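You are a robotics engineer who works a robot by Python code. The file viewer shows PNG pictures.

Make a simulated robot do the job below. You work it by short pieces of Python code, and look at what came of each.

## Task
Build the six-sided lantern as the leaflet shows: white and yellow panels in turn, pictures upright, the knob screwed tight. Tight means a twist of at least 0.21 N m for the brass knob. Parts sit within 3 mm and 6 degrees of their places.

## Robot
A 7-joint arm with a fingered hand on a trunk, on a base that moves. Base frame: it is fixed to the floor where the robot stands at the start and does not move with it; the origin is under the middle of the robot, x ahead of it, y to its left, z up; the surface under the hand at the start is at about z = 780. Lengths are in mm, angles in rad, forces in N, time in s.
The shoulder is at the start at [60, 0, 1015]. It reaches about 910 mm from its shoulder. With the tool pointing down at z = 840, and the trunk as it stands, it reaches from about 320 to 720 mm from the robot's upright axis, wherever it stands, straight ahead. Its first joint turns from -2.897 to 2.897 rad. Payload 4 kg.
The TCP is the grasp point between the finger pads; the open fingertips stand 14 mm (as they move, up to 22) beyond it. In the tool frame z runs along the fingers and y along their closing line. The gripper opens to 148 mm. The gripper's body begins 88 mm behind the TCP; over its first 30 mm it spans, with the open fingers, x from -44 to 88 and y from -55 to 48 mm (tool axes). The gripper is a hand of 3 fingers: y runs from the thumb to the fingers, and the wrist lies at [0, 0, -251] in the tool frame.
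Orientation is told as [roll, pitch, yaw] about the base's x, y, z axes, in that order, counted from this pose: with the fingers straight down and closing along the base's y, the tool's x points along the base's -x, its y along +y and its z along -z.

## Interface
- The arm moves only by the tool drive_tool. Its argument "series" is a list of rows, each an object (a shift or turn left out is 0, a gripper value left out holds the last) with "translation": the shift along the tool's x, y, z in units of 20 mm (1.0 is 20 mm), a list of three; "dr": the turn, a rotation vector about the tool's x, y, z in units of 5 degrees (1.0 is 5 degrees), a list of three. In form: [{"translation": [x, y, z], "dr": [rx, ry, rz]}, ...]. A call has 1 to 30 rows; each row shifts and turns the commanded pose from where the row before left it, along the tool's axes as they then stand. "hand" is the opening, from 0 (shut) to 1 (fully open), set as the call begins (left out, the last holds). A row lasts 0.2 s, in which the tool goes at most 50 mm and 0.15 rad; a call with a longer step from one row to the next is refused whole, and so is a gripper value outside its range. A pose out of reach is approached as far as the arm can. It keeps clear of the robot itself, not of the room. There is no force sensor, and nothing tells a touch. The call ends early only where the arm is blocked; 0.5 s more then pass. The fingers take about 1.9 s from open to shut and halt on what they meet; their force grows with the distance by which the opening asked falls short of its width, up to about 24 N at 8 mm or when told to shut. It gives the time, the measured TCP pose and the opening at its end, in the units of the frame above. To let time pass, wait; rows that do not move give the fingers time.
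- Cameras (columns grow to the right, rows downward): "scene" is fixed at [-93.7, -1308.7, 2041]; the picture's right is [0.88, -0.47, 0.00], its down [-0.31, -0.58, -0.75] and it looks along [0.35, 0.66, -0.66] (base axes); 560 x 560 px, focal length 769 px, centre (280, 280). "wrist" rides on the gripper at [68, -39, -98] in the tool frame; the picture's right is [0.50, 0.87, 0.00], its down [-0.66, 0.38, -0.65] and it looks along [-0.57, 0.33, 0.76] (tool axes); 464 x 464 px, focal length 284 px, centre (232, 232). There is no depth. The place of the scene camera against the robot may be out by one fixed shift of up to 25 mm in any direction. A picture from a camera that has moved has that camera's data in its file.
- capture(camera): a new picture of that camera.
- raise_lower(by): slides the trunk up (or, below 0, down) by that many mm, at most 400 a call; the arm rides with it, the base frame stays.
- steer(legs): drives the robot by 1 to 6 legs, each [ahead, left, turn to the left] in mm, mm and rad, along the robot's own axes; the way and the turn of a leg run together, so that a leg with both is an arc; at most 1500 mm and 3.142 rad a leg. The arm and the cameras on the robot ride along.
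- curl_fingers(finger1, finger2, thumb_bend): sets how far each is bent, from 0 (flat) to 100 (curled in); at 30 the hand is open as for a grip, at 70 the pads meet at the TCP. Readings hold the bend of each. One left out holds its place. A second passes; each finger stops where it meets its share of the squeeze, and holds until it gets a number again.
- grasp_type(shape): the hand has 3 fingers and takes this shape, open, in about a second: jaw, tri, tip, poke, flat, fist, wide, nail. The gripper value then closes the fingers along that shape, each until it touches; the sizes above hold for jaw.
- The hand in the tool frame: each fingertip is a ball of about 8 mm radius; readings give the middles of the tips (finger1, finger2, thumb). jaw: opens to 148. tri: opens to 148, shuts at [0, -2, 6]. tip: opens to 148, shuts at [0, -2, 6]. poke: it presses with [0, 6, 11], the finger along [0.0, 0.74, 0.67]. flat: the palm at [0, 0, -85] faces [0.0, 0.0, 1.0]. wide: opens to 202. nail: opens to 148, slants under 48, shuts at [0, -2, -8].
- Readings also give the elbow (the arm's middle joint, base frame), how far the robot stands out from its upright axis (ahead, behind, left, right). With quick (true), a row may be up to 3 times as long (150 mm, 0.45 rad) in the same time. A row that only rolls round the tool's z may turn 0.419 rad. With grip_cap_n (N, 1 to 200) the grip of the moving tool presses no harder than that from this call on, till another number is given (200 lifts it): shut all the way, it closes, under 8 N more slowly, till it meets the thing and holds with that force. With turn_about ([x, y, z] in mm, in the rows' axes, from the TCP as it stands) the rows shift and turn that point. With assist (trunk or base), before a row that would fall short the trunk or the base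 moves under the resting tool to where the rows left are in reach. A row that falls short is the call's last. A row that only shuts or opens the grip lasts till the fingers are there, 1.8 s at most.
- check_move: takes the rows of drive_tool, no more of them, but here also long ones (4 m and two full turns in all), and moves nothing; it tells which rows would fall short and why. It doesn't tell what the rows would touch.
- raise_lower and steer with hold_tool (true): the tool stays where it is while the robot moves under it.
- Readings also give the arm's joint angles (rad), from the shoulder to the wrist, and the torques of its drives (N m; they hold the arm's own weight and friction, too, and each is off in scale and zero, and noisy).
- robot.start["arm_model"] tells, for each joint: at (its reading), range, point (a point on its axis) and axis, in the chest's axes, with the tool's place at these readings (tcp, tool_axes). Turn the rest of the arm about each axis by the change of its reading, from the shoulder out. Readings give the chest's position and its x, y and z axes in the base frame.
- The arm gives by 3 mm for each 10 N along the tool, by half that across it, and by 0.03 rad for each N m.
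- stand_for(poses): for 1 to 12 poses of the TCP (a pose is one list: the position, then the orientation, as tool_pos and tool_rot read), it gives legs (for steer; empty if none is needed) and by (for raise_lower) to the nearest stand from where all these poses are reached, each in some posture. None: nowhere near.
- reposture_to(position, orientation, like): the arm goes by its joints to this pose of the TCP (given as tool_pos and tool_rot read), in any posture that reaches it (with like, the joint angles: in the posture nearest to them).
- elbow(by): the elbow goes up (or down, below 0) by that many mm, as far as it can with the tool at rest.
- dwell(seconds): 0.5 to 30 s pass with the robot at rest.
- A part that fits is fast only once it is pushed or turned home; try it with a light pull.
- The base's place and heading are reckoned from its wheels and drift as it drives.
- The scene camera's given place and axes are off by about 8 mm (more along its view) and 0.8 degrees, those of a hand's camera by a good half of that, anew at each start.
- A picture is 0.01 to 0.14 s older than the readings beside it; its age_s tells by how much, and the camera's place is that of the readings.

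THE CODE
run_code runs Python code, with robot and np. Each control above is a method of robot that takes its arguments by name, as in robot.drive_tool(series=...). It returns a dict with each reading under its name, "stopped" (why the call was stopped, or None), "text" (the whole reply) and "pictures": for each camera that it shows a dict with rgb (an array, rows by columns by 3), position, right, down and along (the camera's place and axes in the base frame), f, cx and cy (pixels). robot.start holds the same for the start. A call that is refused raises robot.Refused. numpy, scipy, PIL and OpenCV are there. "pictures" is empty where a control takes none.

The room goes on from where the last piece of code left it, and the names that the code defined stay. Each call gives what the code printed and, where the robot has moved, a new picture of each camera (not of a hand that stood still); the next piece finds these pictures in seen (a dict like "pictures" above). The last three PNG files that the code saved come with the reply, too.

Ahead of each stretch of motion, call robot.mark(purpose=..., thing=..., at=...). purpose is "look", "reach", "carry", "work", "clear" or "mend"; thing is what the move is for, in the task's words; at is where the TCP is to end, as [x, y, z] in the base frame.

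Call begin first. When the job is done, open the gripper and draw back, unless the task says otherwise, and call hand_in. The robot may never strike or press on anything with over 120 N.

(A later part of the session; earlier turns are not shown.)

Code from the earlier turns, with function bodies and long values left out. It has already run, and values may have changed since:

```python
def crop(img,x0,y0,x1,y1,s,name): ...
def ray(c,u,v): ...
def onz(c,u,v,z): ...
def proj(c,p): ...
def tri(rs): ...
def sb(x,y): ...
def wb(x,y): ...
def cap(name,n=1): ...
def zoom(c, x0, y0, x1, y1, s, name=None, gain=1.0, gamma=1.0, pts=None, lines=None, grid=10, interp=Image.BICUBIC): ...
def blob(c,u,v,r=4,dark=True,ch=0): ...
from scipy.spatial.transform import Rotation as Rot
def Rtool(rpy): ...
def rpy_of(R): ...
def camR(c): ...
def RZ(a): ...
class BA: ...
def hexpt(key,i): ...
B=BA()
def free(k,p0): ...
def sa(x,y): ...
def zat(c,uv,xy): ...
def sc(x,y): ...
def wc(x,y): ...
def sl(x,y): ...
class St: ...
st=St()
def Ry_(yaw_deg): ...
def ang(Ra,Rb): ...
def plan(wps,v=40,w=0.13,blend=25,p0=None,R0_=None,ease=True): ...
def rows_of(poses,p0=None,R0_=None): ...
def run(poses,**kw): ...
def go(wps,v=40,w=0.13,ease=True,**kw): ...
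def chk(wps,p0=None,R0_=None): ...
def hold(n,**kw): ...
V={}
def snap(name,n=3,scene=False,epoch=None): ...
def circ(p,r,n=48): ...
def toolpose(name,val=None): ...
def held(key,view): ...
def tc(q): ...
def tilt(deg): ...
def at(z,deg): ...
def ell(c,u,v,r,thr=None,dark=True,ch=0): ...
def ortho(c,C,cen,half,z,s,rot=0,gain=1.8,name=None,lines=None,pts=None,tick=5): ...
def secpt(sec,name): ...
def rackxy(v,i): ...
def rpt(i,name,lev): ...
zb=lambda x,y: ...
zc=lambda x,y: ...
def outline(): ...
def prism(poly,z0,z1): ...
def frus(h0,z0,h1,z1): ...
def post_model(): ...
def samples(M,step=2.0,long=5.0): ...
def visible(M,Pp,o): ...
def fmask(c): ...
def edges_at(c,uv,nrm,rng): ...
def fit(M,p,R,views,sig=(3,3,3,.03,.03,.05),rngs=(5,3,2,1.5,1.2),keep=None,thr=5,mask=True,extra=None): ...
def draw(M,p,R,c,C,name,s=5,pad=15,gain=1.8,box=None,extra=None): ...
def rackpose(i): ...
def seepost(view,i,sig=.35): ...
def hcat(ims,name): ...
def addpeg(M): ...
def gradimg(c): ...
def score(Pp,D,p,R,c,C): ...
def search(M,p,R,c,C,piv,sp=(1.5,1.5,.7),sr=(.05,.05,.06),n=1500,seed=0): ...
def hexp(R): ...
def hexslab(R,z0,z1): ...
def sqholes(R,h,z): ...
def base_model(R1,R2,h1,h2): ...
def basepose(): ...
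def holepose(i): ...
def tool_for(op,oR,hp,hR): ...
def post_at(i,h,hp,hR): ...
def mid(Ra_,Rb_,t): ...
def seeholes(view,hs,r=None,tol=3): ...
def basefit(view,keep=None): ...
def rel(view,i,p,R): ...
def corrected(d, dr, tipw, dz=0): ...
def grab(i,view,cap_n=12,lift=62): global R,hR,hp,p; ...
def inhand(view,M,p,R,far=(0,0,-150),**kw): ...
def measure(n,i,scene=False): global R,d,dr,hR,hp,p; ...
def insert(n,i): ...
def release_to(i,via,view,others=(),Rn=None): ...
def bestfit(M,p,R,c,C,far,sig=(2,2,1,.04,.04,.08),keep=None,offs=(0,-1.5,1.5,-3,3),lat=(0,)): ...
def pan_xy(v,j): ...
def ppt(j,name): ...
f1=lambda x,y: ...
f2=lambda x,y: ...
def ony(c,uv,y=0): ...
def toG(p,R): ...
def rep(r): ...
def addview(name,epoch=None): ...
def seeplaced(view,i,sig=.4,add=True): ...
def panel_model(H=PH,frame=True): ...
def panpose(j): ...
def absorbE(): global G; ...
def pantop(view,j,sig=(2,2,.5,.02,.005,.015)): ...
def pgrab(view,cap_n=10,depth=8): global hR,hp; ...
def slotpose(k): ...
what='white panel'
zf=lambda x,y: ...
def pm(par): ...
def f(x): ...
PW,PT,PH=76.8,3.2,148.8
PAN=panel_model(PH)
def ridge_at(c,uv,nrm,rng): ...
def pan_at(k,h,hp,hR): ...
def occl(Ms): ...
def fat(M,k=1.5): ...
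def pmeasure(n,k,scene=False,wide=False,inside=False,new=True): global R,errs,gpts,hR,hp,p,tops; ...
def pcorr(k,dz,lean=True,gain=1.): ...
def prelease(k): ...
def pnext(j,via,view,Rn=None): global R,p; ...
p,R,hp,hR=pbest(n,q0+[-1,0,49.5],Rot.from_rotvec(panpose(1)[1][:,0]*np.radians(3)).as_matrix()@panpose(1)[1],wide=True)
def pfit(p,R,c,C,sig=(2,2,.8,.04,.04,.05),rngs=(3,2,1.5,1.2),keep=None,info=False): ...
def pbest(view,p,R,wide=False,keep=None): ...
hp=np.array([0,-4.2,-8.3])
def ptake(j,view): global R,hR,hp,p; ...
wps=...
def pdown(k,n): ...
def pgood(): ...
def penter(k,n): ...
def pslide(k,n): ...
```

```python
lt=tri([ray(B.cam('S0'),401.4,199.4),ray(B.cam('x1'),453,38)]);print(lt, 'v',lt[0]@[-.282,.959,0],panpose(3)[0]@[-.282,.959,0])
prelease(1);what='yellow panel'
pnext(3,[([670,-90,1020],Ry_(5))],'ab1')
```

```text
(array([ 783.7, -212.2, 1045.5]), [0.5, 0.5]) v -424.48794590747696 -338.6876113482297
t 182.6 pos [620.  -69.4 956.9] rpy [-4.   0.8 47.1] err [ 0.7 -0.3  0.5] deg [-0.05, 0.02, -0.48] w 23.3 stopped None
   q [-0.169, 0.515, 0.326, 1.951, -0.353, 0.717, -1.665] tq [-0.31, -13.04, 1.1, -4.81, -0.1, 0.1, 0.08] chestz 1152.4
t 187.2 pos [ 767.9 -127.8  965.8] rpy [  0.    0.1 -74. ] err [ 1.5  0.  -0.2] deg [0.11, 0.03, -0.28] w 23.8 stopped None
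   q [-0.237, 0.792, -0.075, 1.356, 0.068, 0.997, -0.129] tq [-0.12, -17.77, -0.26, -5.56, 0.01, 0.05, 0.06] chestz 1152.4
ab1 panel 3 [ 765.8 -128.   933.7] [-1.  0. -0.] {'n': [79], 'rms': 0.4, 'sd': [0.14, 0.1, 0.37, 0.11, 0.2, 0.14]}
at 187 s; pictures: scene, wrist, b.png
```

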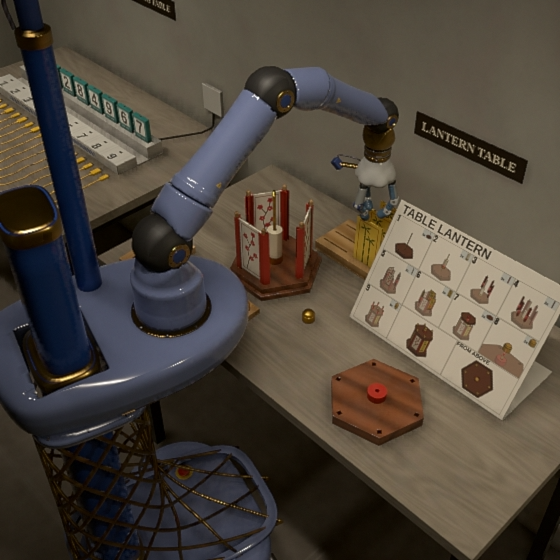

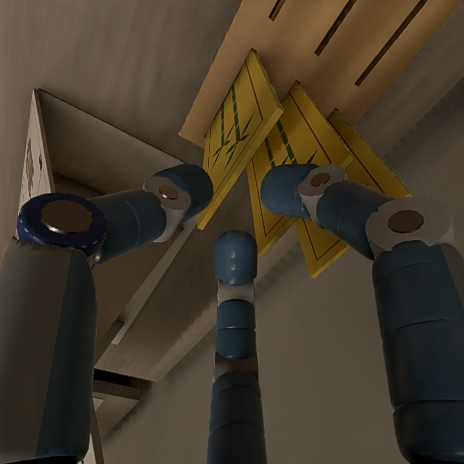

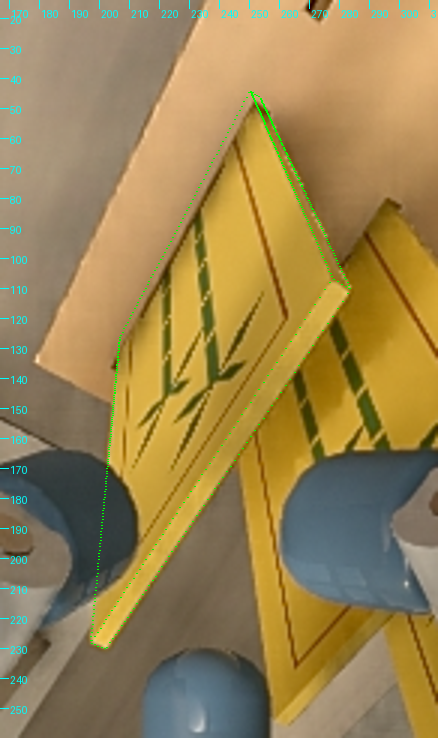

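```python
goal=slotpose(2)[0]+[0,0,141]
ptake(3,'ab1')
pe,Re=pan_at(2,17,hp,hR);print(pe,np.degrees(rpy_of(Re)))
wps=[([760,-120,1085],st.R),([735,-85,1143],Ry_(-25)),([700,-35,1145],Ry_(45)),([655,0,1144],mid(Ry_(45),Re,.85)),(pe+[0,0,20],Re),(pe,Re,10)]
chk([w[:2] for w in wps]+[(pe-[0,0,170],Re)])
```

```text
t 188.4 pos [ 767.7 -127.3  927. ] rpy [  0.    0.1 -74. ] err [ 0.4 -0.4  1. ] deg [0.11, 0.03, -0.28] w 23.8 stopped None
   q [-0.237, 0.855, -0.07, 1.374, 0.072, 0.916, -0.129] tq [-0.13, -18.17, -0.34, -5.35, 0.0, 0.01, 0.06] chestz 1152.4
t 189.7 pos [ 767.7 -127.4  927.2] rpy [  0.1   0.1 -74. ] err [ 0.4 -0.5  1.2] deg [0.13, -0.02, -0.28] w 1.9 stopped None
   q [-0.237, 0.853, -0.07, 1.375, 0.07, 0.916, -0.129] tq [-0.26, -17.58, -0.35, -5.73, 0.04, 0.12, 0.08] chestz 1152.3
[[8.0, 5.0, 7.0], [-4.8, 5.0, 7.6], [0.2, -12.0, 5.9]]
t 191.3 pos [ 767.9 -126.4  976.8] rpy [  0.1   0.1 -74. ] err [0.6 0.5 0.8] deg [0.13, -0.02, -0.28] w 0.9 stopped None
   q [-0.237, 0.777, -0.072, 1.353, 0.063, 1.016, -0.126] tq [-0.23, -16.88, -0.31, -6.24, -0.01, 0.16, 0.08] chestz 1152.4
[[5.7, 3.8, 6.4], [-6.5, 4.1, 5.3], [-0.2, -10.1, 5.9]]
ab1L panel top [ 763.3 -128.   985. ] hand [-0.4 -3.9 -8.1] tilt in hand [-2.6 -1.1  0.2] score 212
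ab1L panel top [ 763.3 -128.1  984.8] hand [-0.4 -3.9 -8. ] tilt in hand [-2.6 -1.1  0.2] score 213
[ 637.9    1.  1121. ] [ -2.6   1.1 107. ]
every row is in reach
fingertips at the last pose, as now bent (base frame): [[636.0, -6.0, 945.0], [633.0, 6.0, 946.0], [648.0, 4.0, 946.0]]
at 191 s; pictures: scene, wrist, b.png
```

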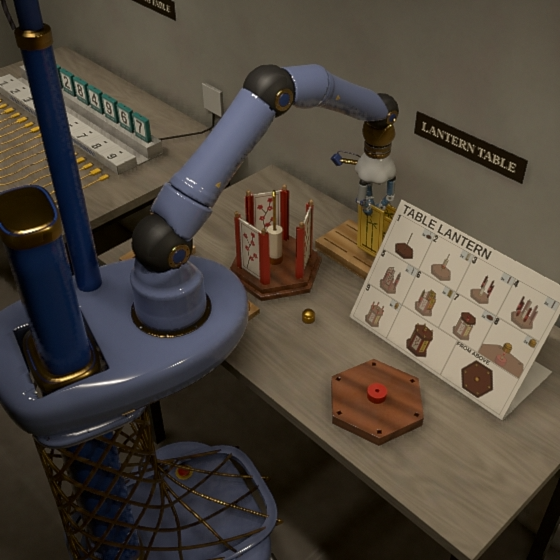

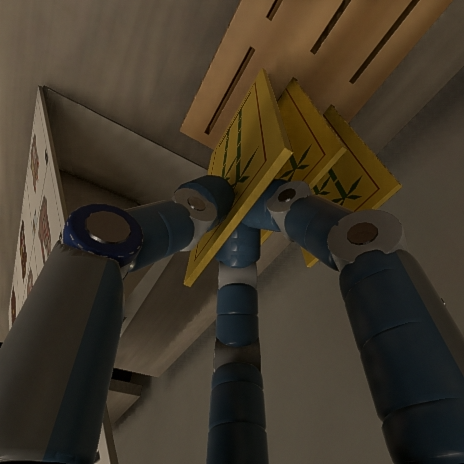

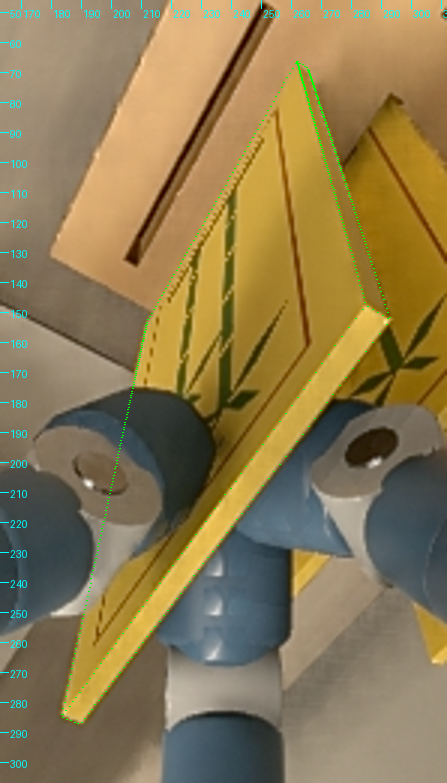

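```python
go(wps,v=40,w=.145)
pmeasure('ab2',2)
```

```text
t 197.4 pos [ 639.2   -0.6 1122.7] rpy [ -2.8   0.7 106.6] err [ 1.3 -1.6  1.7] deg [0.38, -0.0, -0.31] w 1.0 stopped None
   q [-0.094, 0.41, 0.576, 1.576, -0.267, 1.187, -2.704] tq [-0.68, -11.82, 1.57, -6.2, -0.18, -0.08, 0.12] chestz 1152.8
ab2 panel top [ 642.     2.1 1130.5] hand [-0.7 -4.  -8. ] tilt in hand [-4.6 -0.7  0.9] score 197
  post 2 top off (along,inward) [0.89, 0.28, -0.03] yaw 0.2 [162] 0.5
  post 3 top off (along,inward) [0.55, -0.01, 0.11] yaw -0.2 [187] 0.43
  groove-corner (along,inward,z):  [[0.91, -4.55, -18.55], [2.2, -3.49, -18.3]] | lean (deg about along, inward) [-1.9 -0. ] bottom z 981.8
at 197 s; pictures: scene, wrist, a.png
```

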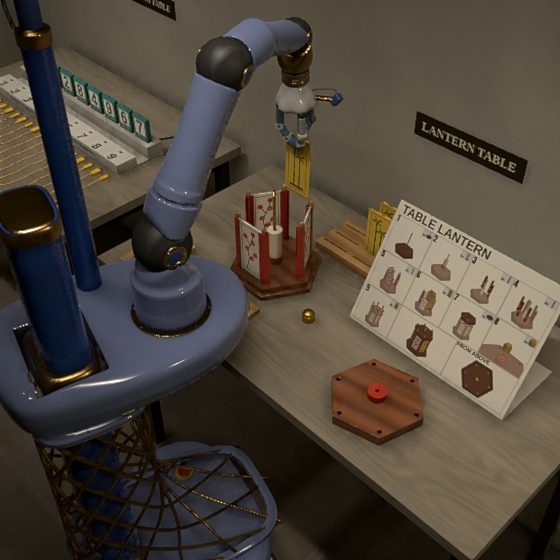

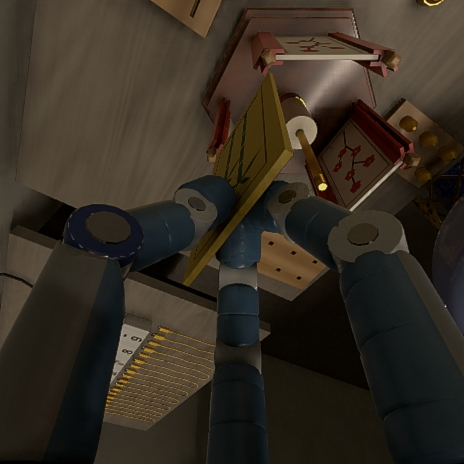

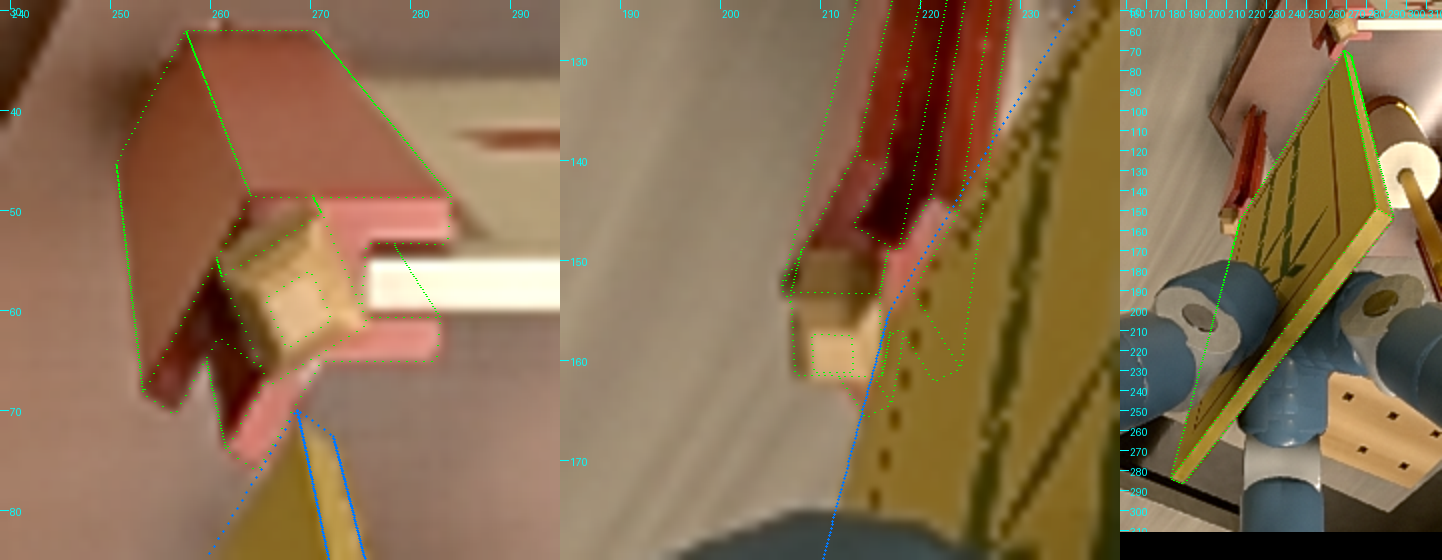

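```python
pc,Rc=pcorr(2,0,lean=True,gain=.95);h=errs[:,2].mean()
go([(pc+[0,0,-2],Rc,2.5),(pc+[0,0,h+3.0],Rc,5)])
pmeasure('ab3',2)
```

```text
t 199.1 pos [ 638.3    2.3 1106. ] rpy [ -4.4   0.7 107.4] err [1.3 0.2 0.5] deg [0.25, 0.14, -0.29] w 1.0 stopped None
   q [-0.093, 0.401, 0.574, 1.641, -0.284, 1.103, -2.697] tq [-0.73, -11.97, 1.48, -6.63, -0.17, 0.06, 0.12] chestz 1152.8
ab3 panel top [ 640.1    3.9 1114.5] hand [-0.7 -4.  -8. ] tilt in hand [-4.7 -0.6  0.9] score 193
  post 2 top off (along,inward) [1.54, 0.87, -0.08] yaw -0.3 [142] 0.48
  post 3 top off (along,inward) [1.23, 0.38, 0.05] yaw -0.9 [156] 0.46
  groove-corner (along,inward,z):  [[-0.45, -0.61, -2.53], [0.86, -0.59, -2.2]] | lean (deg about along, inward) [-0.2 -0.1] bottom z 965.7
at 199 s; pictures: scene, wrist, a.png
```

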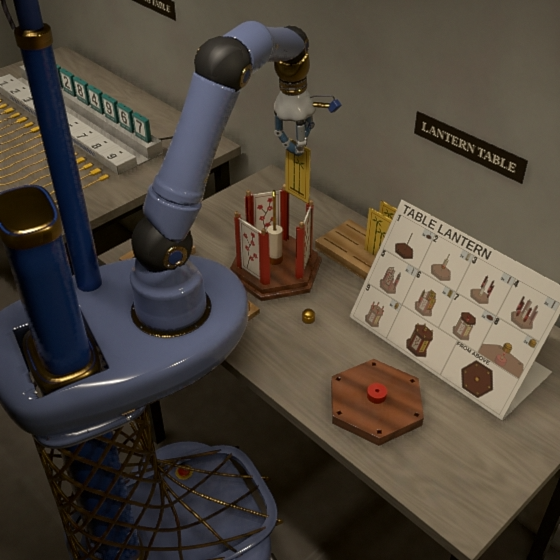

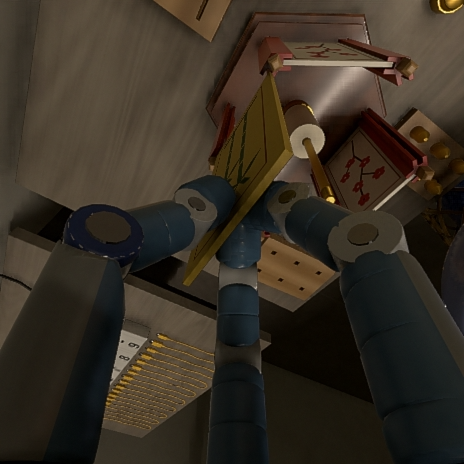

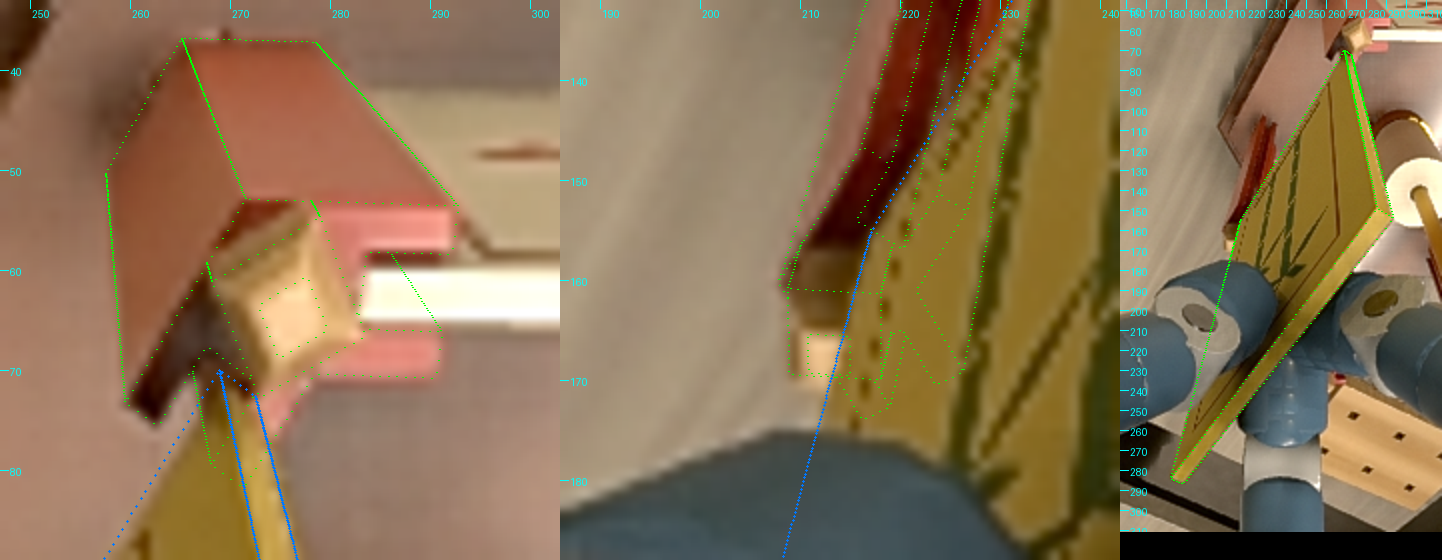

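```python
errs[:,1]-=0.15
penter(2,'ab4')
```

```text
t 200.7 pos [ 637.6    1.7 1097.7] rpy [ -4.4   0.7 107.4] err [-0.1 -0.8  2.2] deg [0.25, 0.14, -0.3] w 1.0 stopped None
   q [-0.096, 0.414, 0.571, 1.656, -0.293, 1.079, -2.688] tq [-0.47, -12.15, 1.61, -6.12, -0.11, -0.08, 0.1] chestz 1152.8
ab4 panel top [ 640.4    3.8 1104.8] hand [-0.7 -4.  -8. ] tilt in hand [-4.5 -0.3  0.8] score 177
  post 2 top off (along,inward) [0.92, 1.04, -0.07] yaw -0.0 [153] 0.52
  post 3 top off (along,inward) [1.2, 0.57, 0.07] yaw -0.9 [152] 0.41
  groove-corner (along,inward,z):  [[-0.21, 0.26, -0.08], [1.69, 0.19, 0.08]] | lean (deg about along, inward) [-0.1 -0.4] bottom z 956.0
at 201 s; pictures: scene, wrist, a.png
```

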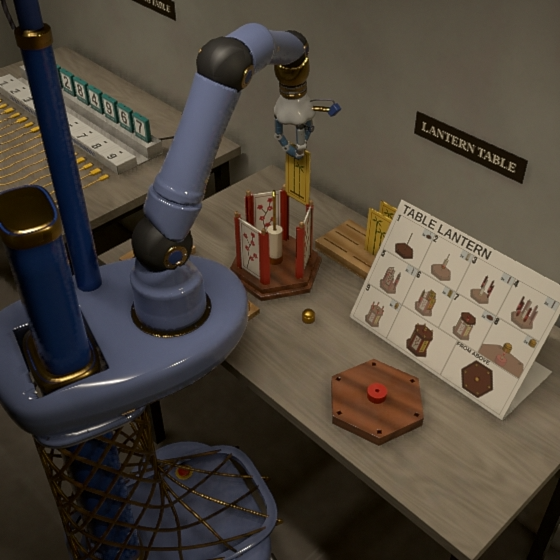

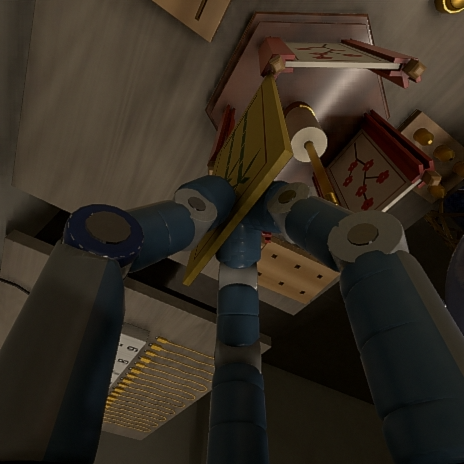

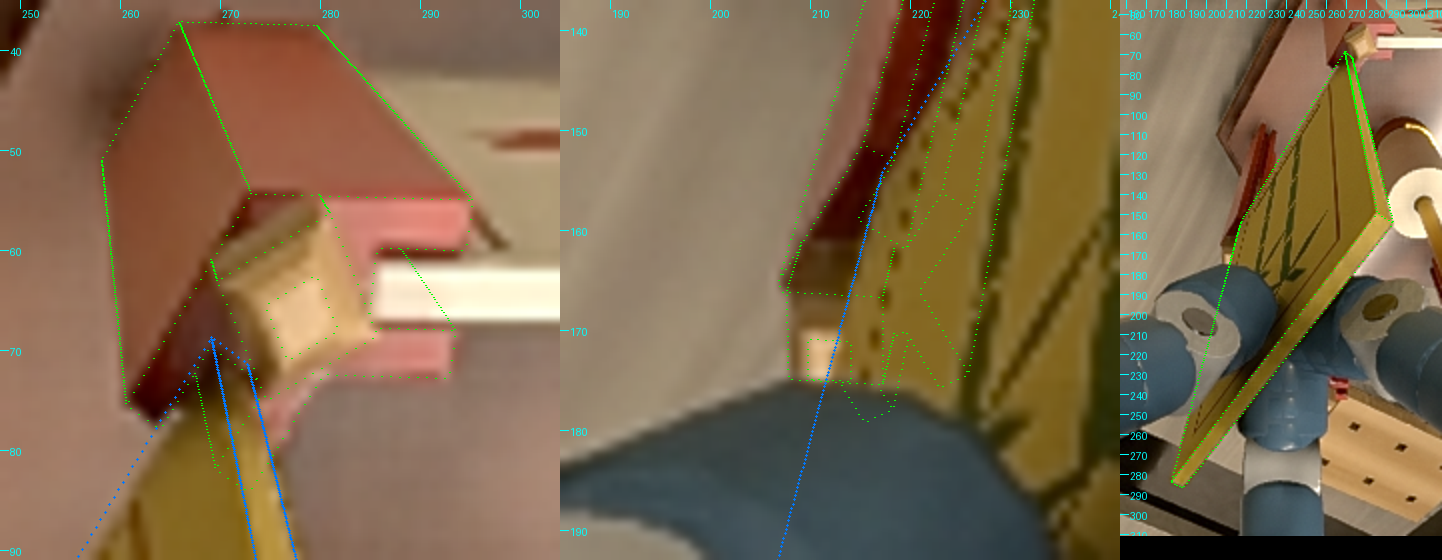

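```python
pslide(2,'ab5')
```

```text
t 203.4 pos [638.2   3.1 955. ] rpy [ -4.5   0.9 107.4] err [0.9 0.1 1.9] deg [0.18, -0.01, -0.3] w 1.1 stopped None
   q [-0.192, 0.618, 0.449, 1.813, -0.438, 0.733, -2.56] tq [-0.82, -12.51, 2.19, -3.64, 0.15, -0.14, 0.07] chestz 1152.8
at 203 s; pictures: scene, wrist, a.png
```

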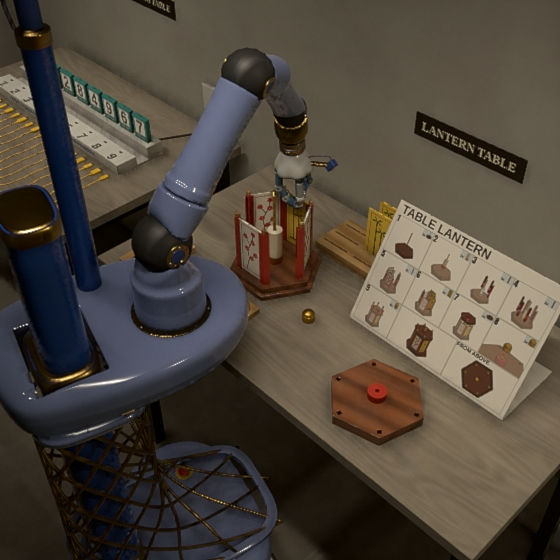

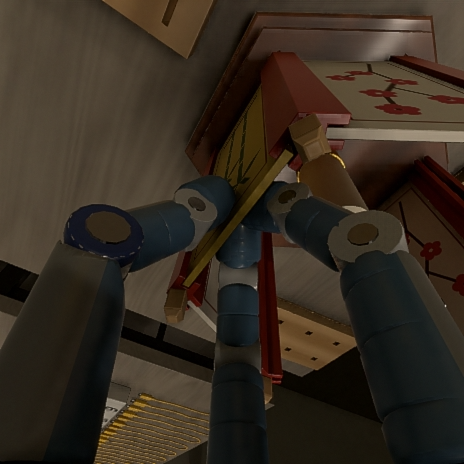

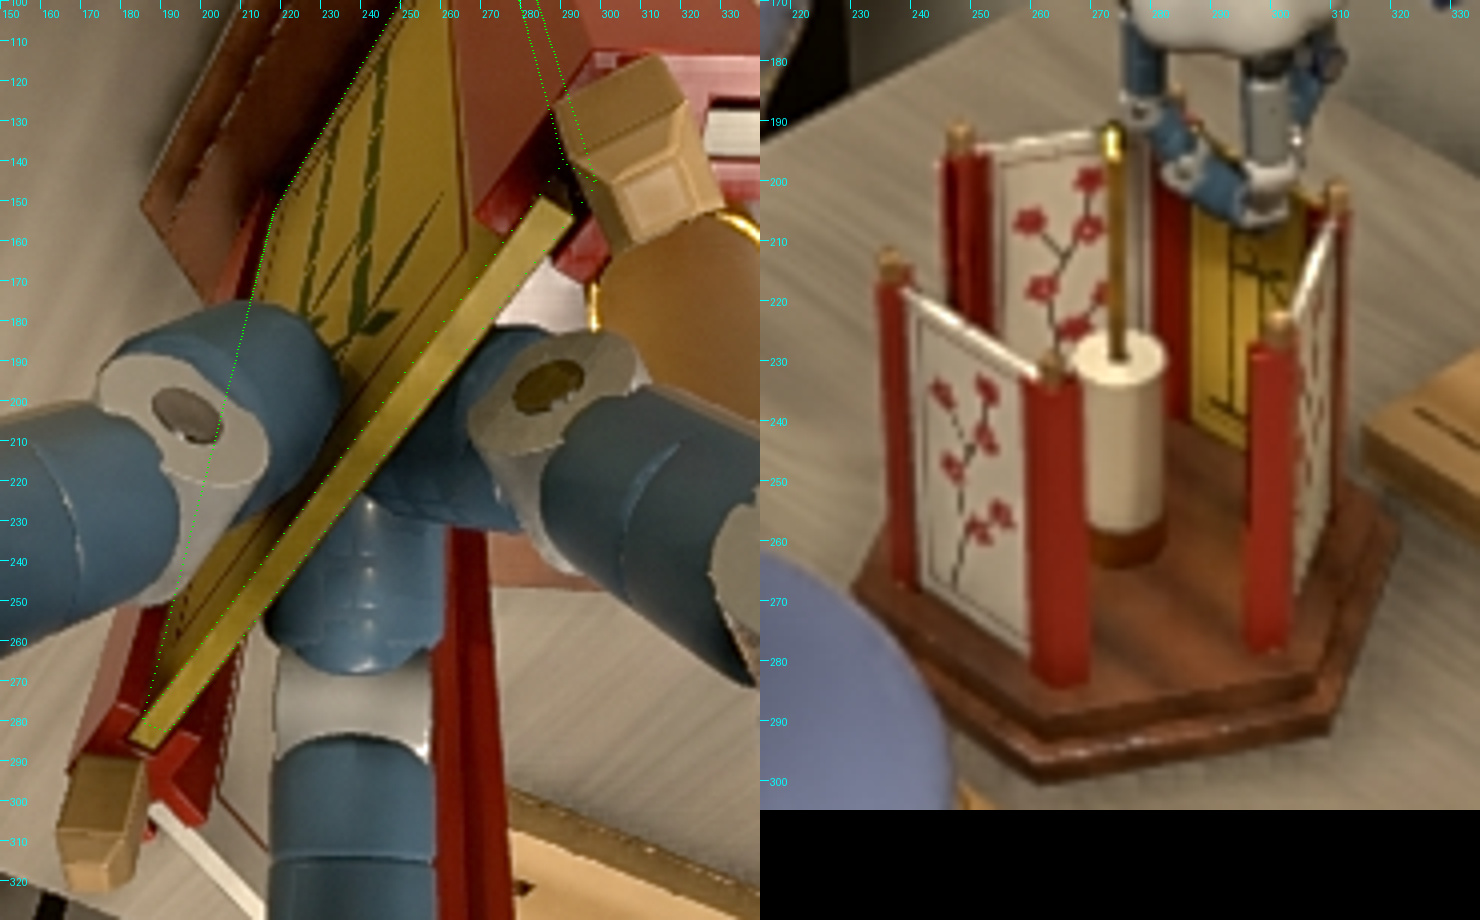

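```python
prelease(2)
pnext(4,[([680,-15,1025],Ry_(50)),([745,-75,1025],Ry_(-30))],'ac1')
for n,ii in[('y3',(5,0)),('z3',(3,4)),('aa3',(1,2)),('ab3',(2,3)),('ab2',(2,3)),('aa2',(1,2)),('z2',(3,4))]:
    for i in ii: seeplaced(n,i,.5)
B.solve();B.show('E1','W','base');absorbE()
print(np.abs(V['sac1']['rgbf'][275:302,235:322]-V['saa5']['rgbf'][275:302,235:322]).mean())
```

```text
t 204.4 pos [637.5   2.9 957.1] rpy [ -4.4   0.7 107.4] err [ 0.2 -0.1  1.5] deg [0.25, 0.14, -0.3] w 18.7 stopped None
   q [-0.19, 0.616, 0.45, 1.813, -0.436, 0.735, -2.562] tq [-0.26, -13.96, 1.86, -5.08, -0.08, -0.02, 0.09] chestz 1152.7
t 210.4 pos [ 805.9 -117.3  966.6] rpy [  0.1   0.1 -73.8] err [-0.2 -0.7  0.6] deg [0.09, -0.09, -0.05] w 24.6 stopped None
   q [-0.298, 0.922, -0.194, 1.117, 0.171, 1.115, -0.175] tq [-0.52, -18.95, -0.92, -5.89, 0.0, 0.04, 0.05] chestz 1151.3
ac1 panel 4 [ 805.7 -116.2  934.3] [-1.   0.1 -0.2] {'n': [81], 'rms': 0.44, 'sd': [0.13, 0.09, 0.34, 0.1, 0.2, 0.13]}
y3 post 5 top off [-0.1  1.  -0.1] rot [0.1 0.2 1.4] [174] 0.49
y3 post 0 top off [ 0.5 -0.   0. ] rot [ 0.6 -0.6  7.4] [164] 0.78
z3 post 3 top off [-1.1  0.1 -0. ] rot [ 0.2 -0.2 -1.1] [170] 0.47
z3 post 4 top off [-1.4  0.4 -0.1] rot [ 0.1 -0.  -0.2] [211] 0.52
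aa3 post 1 top off [-1.6  0.8 -0.1] rot [-0.2 -0.  -0.6] [173] 0.46
aa3 post 2 top off [-1.   0.3 -0.2] rot [ 0.1  0.1 -1. ] [212] 0.57
ab3 post 2 top off [-1.3  1.2 -0.3] rot [ 0.  -0.1 -0.1] [157] 0.5
ab3 post 3 top off [ 1.  -0.5 -0.2] rot [ 0.2  1.4 -1.6] [166] 0.74
ab2 post 2 top off [-0.5  0.7 -0.1] rot [-0.  -0.1  0.4] [173] 0.55
ab2 post 3 top off [0.2 0.8 0. ] rot [-0.2  1.  -1.6] [192] 0.71
aa2 post 1 top off [-0.7  0.9 -0.3] rot [-0.1 -0.2 -0.5] [165] 0.48
aa2 post 2 top off [-0.1  0.7 -0. ] rot [-0.   0.1 -0.8] [203] 0.53
z2 post 3 top off [ 0.3  0.4 -0.1] rot [ 0.2 -0.2 -0. ] [144] 0.5
z2 post 4 top off [ 0.2  0.5 -0.2] rot [0.2 0.  0.3] [213] 0.53
rms 0.35 bad: [('p1', 'P1__tip', [1.3, 0.4]), ('ab3', 't3', [0.2, 2.0])]
E1 [0.4271, -0.3776, -0.0003] +- [0.3675, 1.0233, 0.0017]
W [-1.9596, -0.645, 7.7992, -0.0013, 0.0002, -0.0055] +- [0.2279, 0.5563, 0.5902, 0.0007, 0.0009, 0.0009]
base [566.4736, -19.865, 813.1251, 90.0199, -2.3252] +- [0.2162, 0.2155, 0.7719, 0.0874, 0.0013]
1.046308121659335
at 210 s; pictures: scene, wrist, b.png
```

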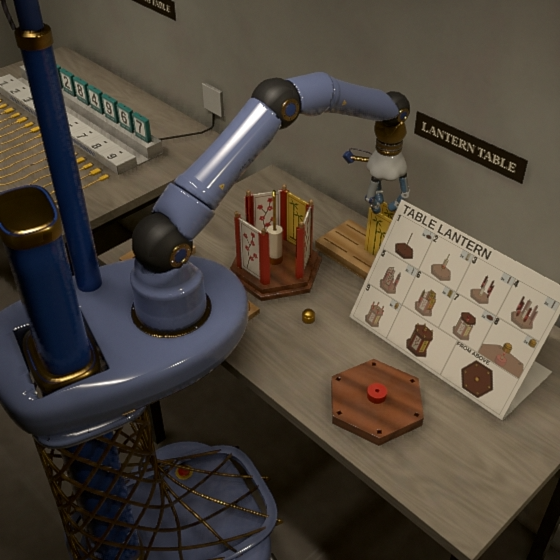

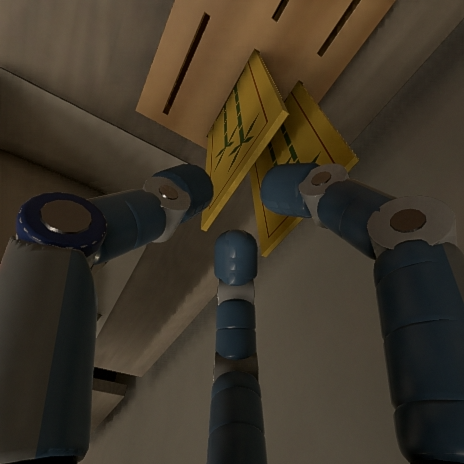

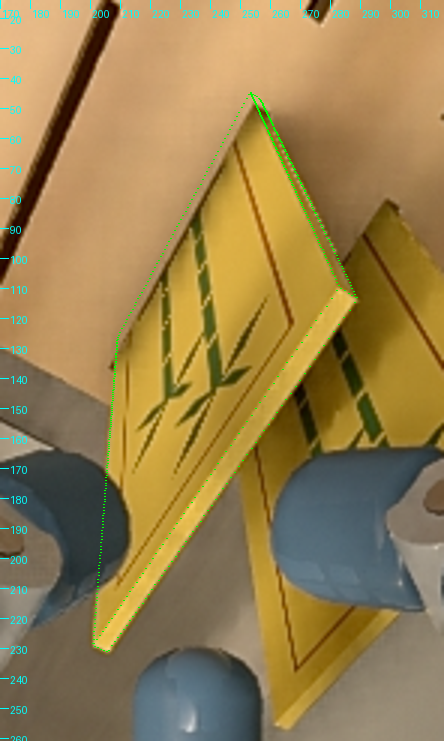

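```python
B.obs=[o for o in B.obs if (o[0],o[1]) not in[('y3','t0'),('y3','h0'),('ab3','t3'),('ab3','h3'),('ab2','t3'),('ab2','h3')]]
p,R=pantop('ac1',4)
goal=slotpose(4)[0]+[0,0,141]
ptake(4,'ac1')
def settle(hp,hR,tilt=-4.4):
    # the pinch creeps to about this lean on the way
    r=np.degrees(Rot.from_matrix(hR@np.diag([-1,1,-1])).as_rotvec())
    if r[0]>tilt: r[0]=.3*r[0]+.7*tilt
    return hp,Rot.from_rotvec(np.radians(r)).as_matrix()@np.diag([-1,1,-1])
hp,hR=settle(hp,hR)
pe,Re=pan_at(4,17,hp,hR);print(pe,np.degrees(rpy_of(Re)))
assert abs(hp[1]+4)<3
wps=[([790,-112,1085],st.R),([740,-45,1143],mid(st.R,Re,.15)),([640,65,1145],mid(st.R,Re,.55)),([545,72,1145],mid(st.R,Re,.9)),(pe+[0,0,20],Re),(pe,Re,10)]
go(wps,v=42,w=.145)
pmeasure('ac2',4)
```

```text
ac1 panel 4 [ 806.  -116.7  934.1] [-1.   0.1 -0.2] {'n': [81], 'rms': 0.44, 'sd': [0.13, 0.09, 0.34, 0.1, 0.2, 0.13]}
t 211.8 pos [ 808.6 -116.4  925.5] rpy [  0.1   0.1 -73.8] err [-0.1 -0.9 -0.5] deg [0.09, -0.09, -0.05] w 24.6 stopped None
   q [-0.293, 0.988, -0.183, 1.124, 0.176, 1.042, -0.176] tq [-0.49, -19.44, -0.96, -5.64, 0.0, 0.03, 0.08] chestz 1151.3
t 213.1 pos [ 808.5 -116.3  925.6] rpy [  0.1  -0.1 -73.8] err [-0.2 -0.8 -0.4] deg [-0.02, -0.13, -0.05] w 4.4 stopped None
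   q [-0.295, 0.988, -0.183, 1.124, 0.176, 1.042, -0.176] tq [-0.36, -18.79, -1.07, -5.97, -0.05, 0.1, 0.1] chestz 1151.3
[[5.5, 4.1, 5.9], [-11.2, 5.7, 5.7], [0.2, -12.4, 6.5]]
t 214.7 pos [ 808.1 -116.4  976.2] rpy [  0.2  -0.2 -73.6] err [-0.6 -0.9  0.2] deg [-0.12, -0.21, 0.12] w 3.4 stopped None
   q [-0.297, 0.915, -0.188, 1.1, 0.162, 1.138, -0.168] tq [-0.26, -18.38, -1.01, -6.44, 0.02, 0.17, 0.1] chestz 1151.3
[[5.9, 4.3, 5.8], [-6.6, 5.2, 4.7], [0.3, -10.3, 5.2]]
ac1L panel top [ 804.3 -116.7  984.8] hand [ 0.4 -2.9 -9. ] tilt in hand [ 0.4  0.8 -0.1] score 232
ac1L panel top [ 804.5 -116.8  984.4] hand [ 0.2 -2.8 -8.6] tilt in hand [ 0.5  0.8 -0. ] score 229
[ 511.1   31.7 1120.2] [  -2.9   -0.8 -133.3]
t 218.4 pos [ 512.4   30.9 1119.3] rpy [  -3.1   -0.9 -133.3] err [ 1.3 -0.8 -0.9] deg [0.02, 0.19, -0.08] w 3.3 stopped None
   q [-1.019, 0.176, -0.346, 1.855, 0.119, 1.145, 1.389] tq [-0.25, -9.54, -0.5, -6.52, 0.06, 0.12, 0.07] chestz 1152.4
ac2 panel top [ 510.7   33.9 1128.1] hand [ 0.4 -3.  -8.7] tilt in hand [-0.7  0.8 -0.5] score 202
  post 4 top off (along,inward) [-0.88, -0.23, 0.14] yaw 0.7 [144] 0.55
  post 5 top off (along,inward) [-0.8, -0.42, -0.02] yaw 0.7 [108] 0.37
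  groove-corner (along,inward,z):  [[-0.86, 5.66, -16.13], [0.85, 4.91, -16.32]] | lean (deg about along, inward) [2.4 0. ] bottom z 979.4
at 218 s; pictures: scene, wrist, b.png, a.png
```

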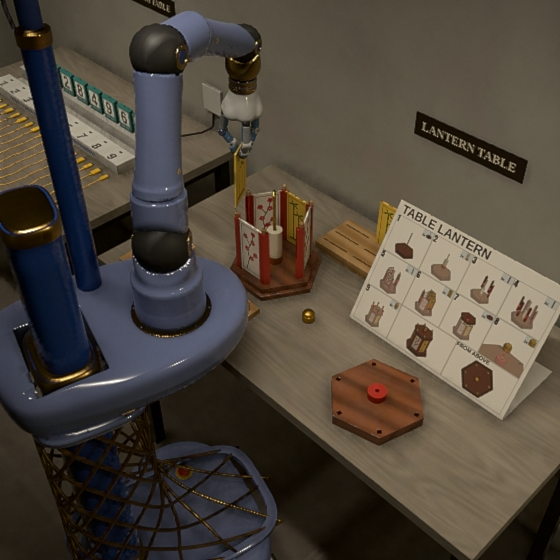

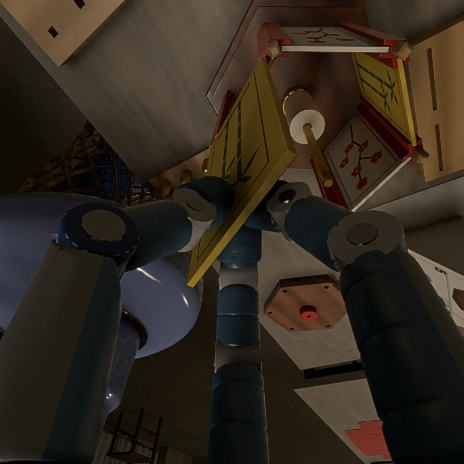

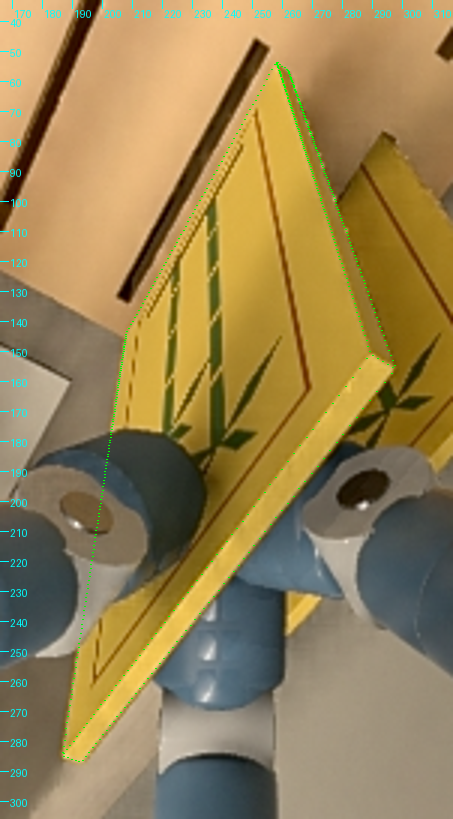

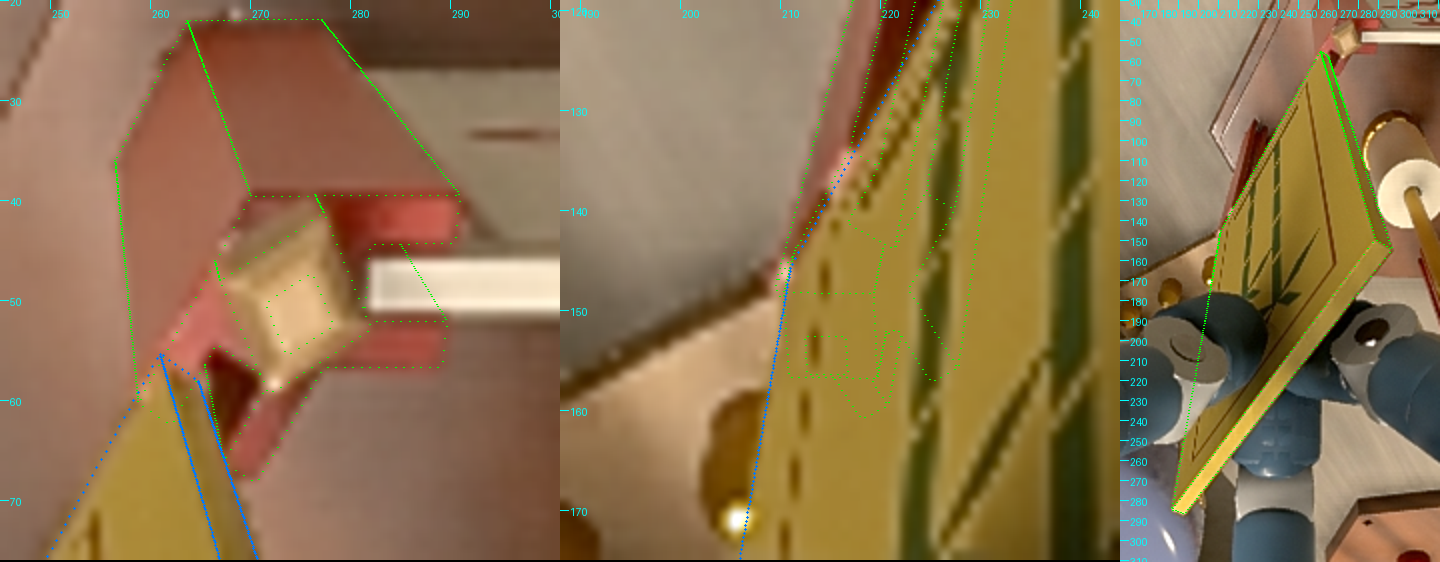

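```python
pc,Rc=pcorr(4,0,lean=True,gain=.95);h=errs[:,2].mean()
go([(pc+[0,0,-1],Rc,2.5),(pc+[0,0,h+3.0],Rc,5)])
pmeasure('ac3',4)
```

```text
t 219.7 pos [ 510.2   32.3 1107.7] rpy [  -0.7   -0.6 -133.7] err [-0.5  0.3  0.5] deg [0.16, -0.08, 0.08] w 3.3 stopped None
   q [-1.042, 0.183, -0.339, 1.885, 0.082, 1.096, 1.44] tq [-0.63, -9.8, -0.4, -5.98, -0.03, 0.02, 0.11] chestz 1152.4
ac3 panel top [ 508.5   34.4 1116.4] hand [ 0.4 -3.  -8.6] tilt in hand [-0.6  0.8 -0.4] score 202
  post 4 top off (along,inward) [0.07, -0.06, 0.08] yaw 1.1 [142] 0.41
  post 5 top off (along,inward) [-0.19, -0.31, -0.03] yaw 0.9 [146] 0.41
  groove-corner (along,inward,z):  [[-0.47, 1.8, -4.49], [0.9, 1.54, -4.36]] | lean (deg about along, inward) [ 0.2 -0.2] bottom z 967.6
at 220 s; pictures: scene, wrist, a.png
```

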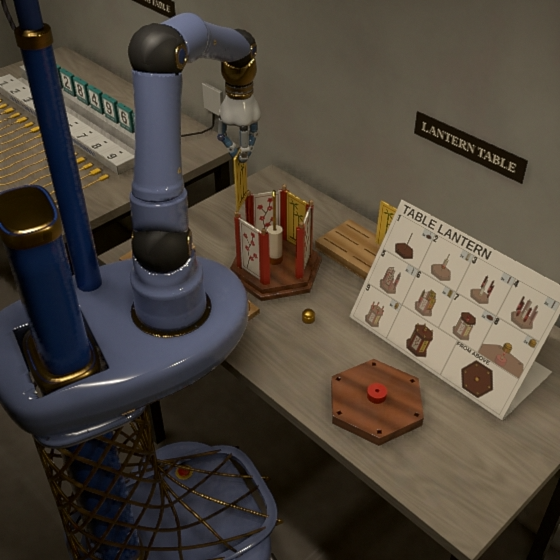

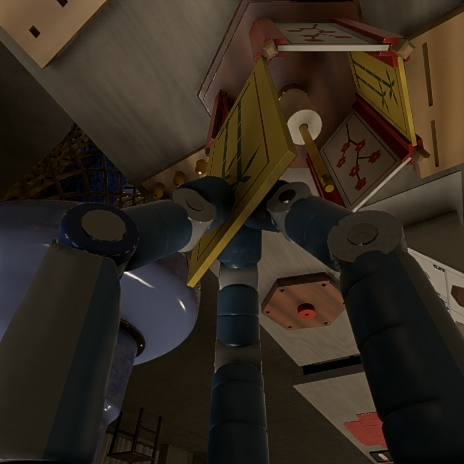

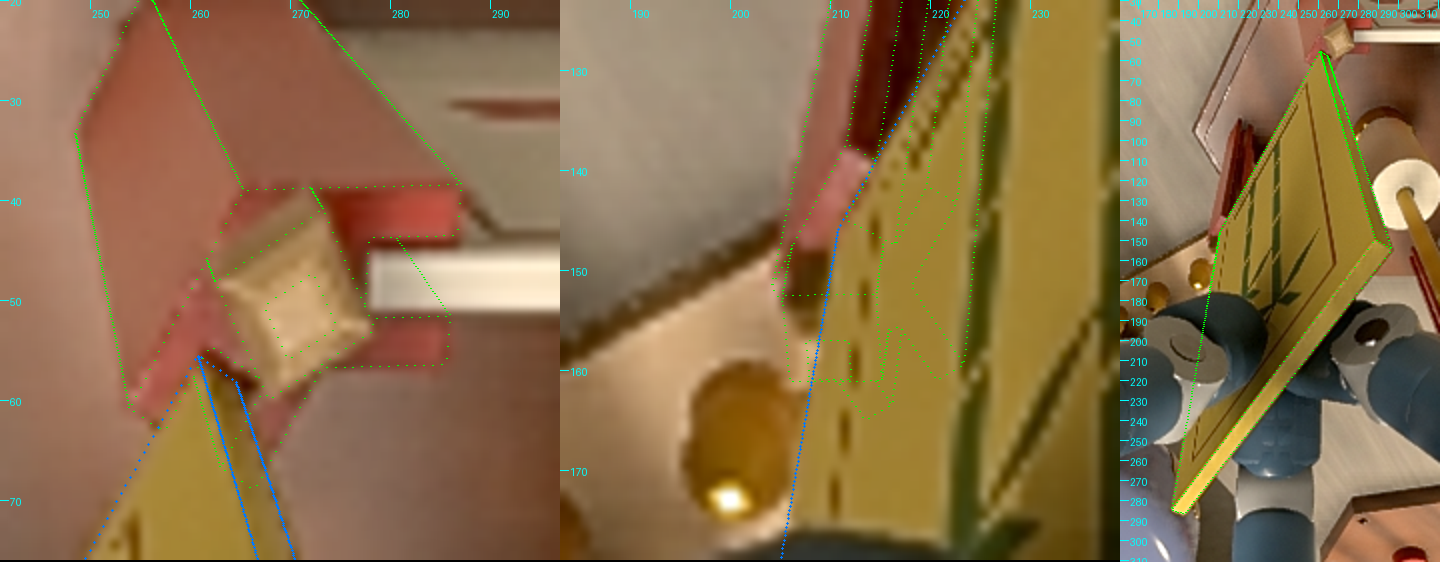

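```python
pc,Rc=pcorr(4,-2.2,lean=False,gain=.9)
go([(pc,Rc,2)])
pmeasure('ac4',4)
if pgood(): penter(4,'ac5')
```

```text
t 220.8 pos [ 513.    30.4 1105.7] rpy [  -0.6   -0.5 -134.3] err [ 1.4 -0.4  0.7] deg [0.12, -0.21, -0.31] w 3.3 stopped None
   q [-1.037, 0.187, -0.342, 1.888, 0.084, 1.089, 1.44] tq [-0.73, -10.14, -0.33, -5.95, -0.06, -0.02, 0.11] chestz 1152.4
ac4 panel top [ 510.7   33.3 1113.9] hand [ 0.4 -3.  -8.6] tilt in hand [-0.6  0.8 -0.5] score 203
  post 4 top off (along,inward) [-0.48, -0.11, 0.19] yaw 1.1 [142] 0.47
  post 5 top off (along,inward) [-0.45, -0.31, -0.02] yaw 0.9 [164] 0.47
  groove-corner (along,inward,z):  [[-0.1, -1.12, -1.94], [1.56, -0.69, -1.8]] | lean (deg about along, inward) [ 0.1 -0.3] bottom z 965.1
at 221 s; pictures: scene, wrist, a.png
```

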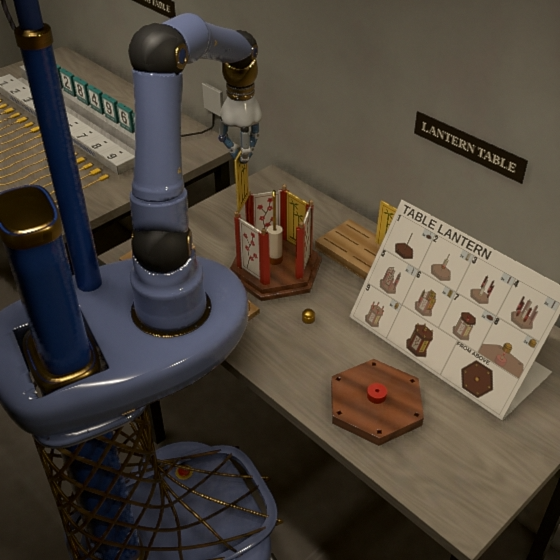

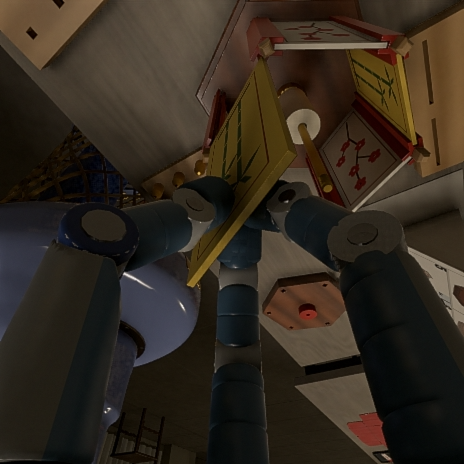

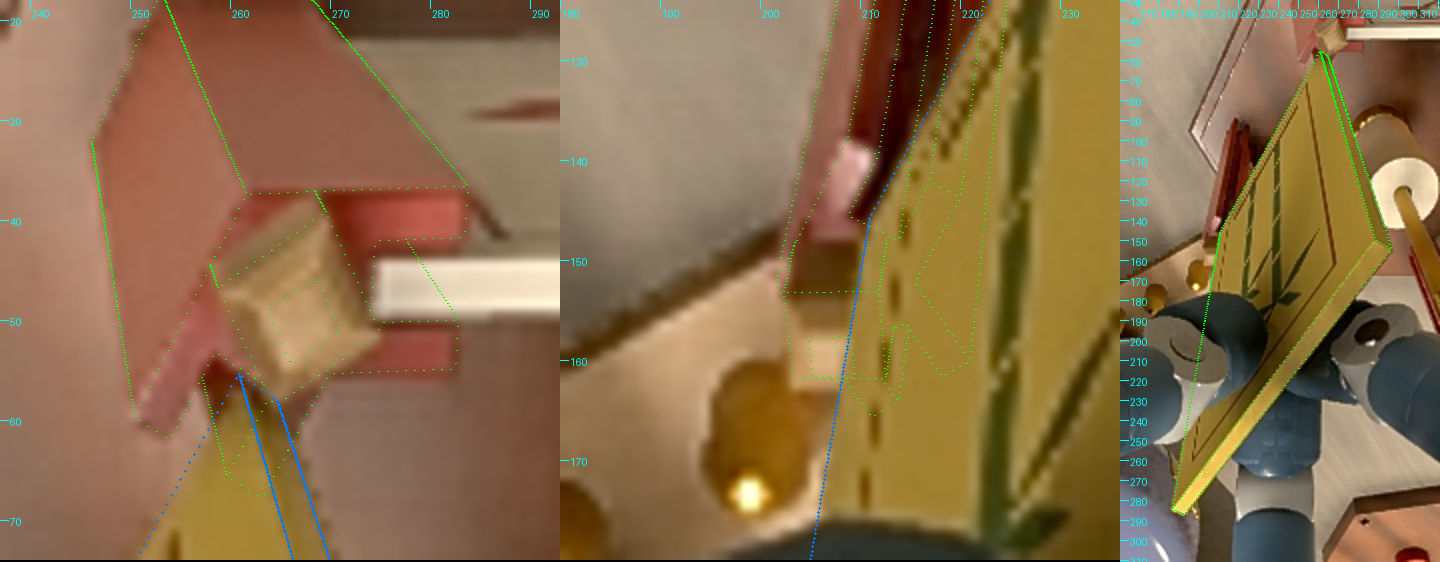

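```python
errs[:,:2]*=0.72
penter(4,'ac5')
```

```text
t 222.3 pos [ 511.5   30.8 1096.6] rpy [  -0.7   -0.6 -133.6] err [ 0.7 -0.   1.6] deg [0.16, -0.08, 0.15] w 3.3 stopped None
   q [-1.037, 0.194, -0.337, 1.909, 0.086, 1.063, 1.433] tq [-0.78, -9.49, -0.36, -5.88, 0.03, -0.02, 0.12] chestz 1152.4
ac5 panel top [ 509.4   33.3 1104.8] hand [ 0.4 -3.  -8.6] tilt in hand [-0.7  0.8 -0.4] score 207
  post 4 top off (along,inward) [-0.51, 0.6, -0.0] yaw 0.8 [148] 0.41
  post 5 top off (along,inward) [-0.45, 0.68, 0.01] yaw 0.9 [147] 0.42
  groove-corner (along,inward,z):  [[-1.08, 0.87, -0.01], [0.6, 0.8, 0.01]] | lean (deg about along, inward) [ 0.1 -0.2] bottom z 956.0
at 222 s; pictures: scene, wrist, a.png
```

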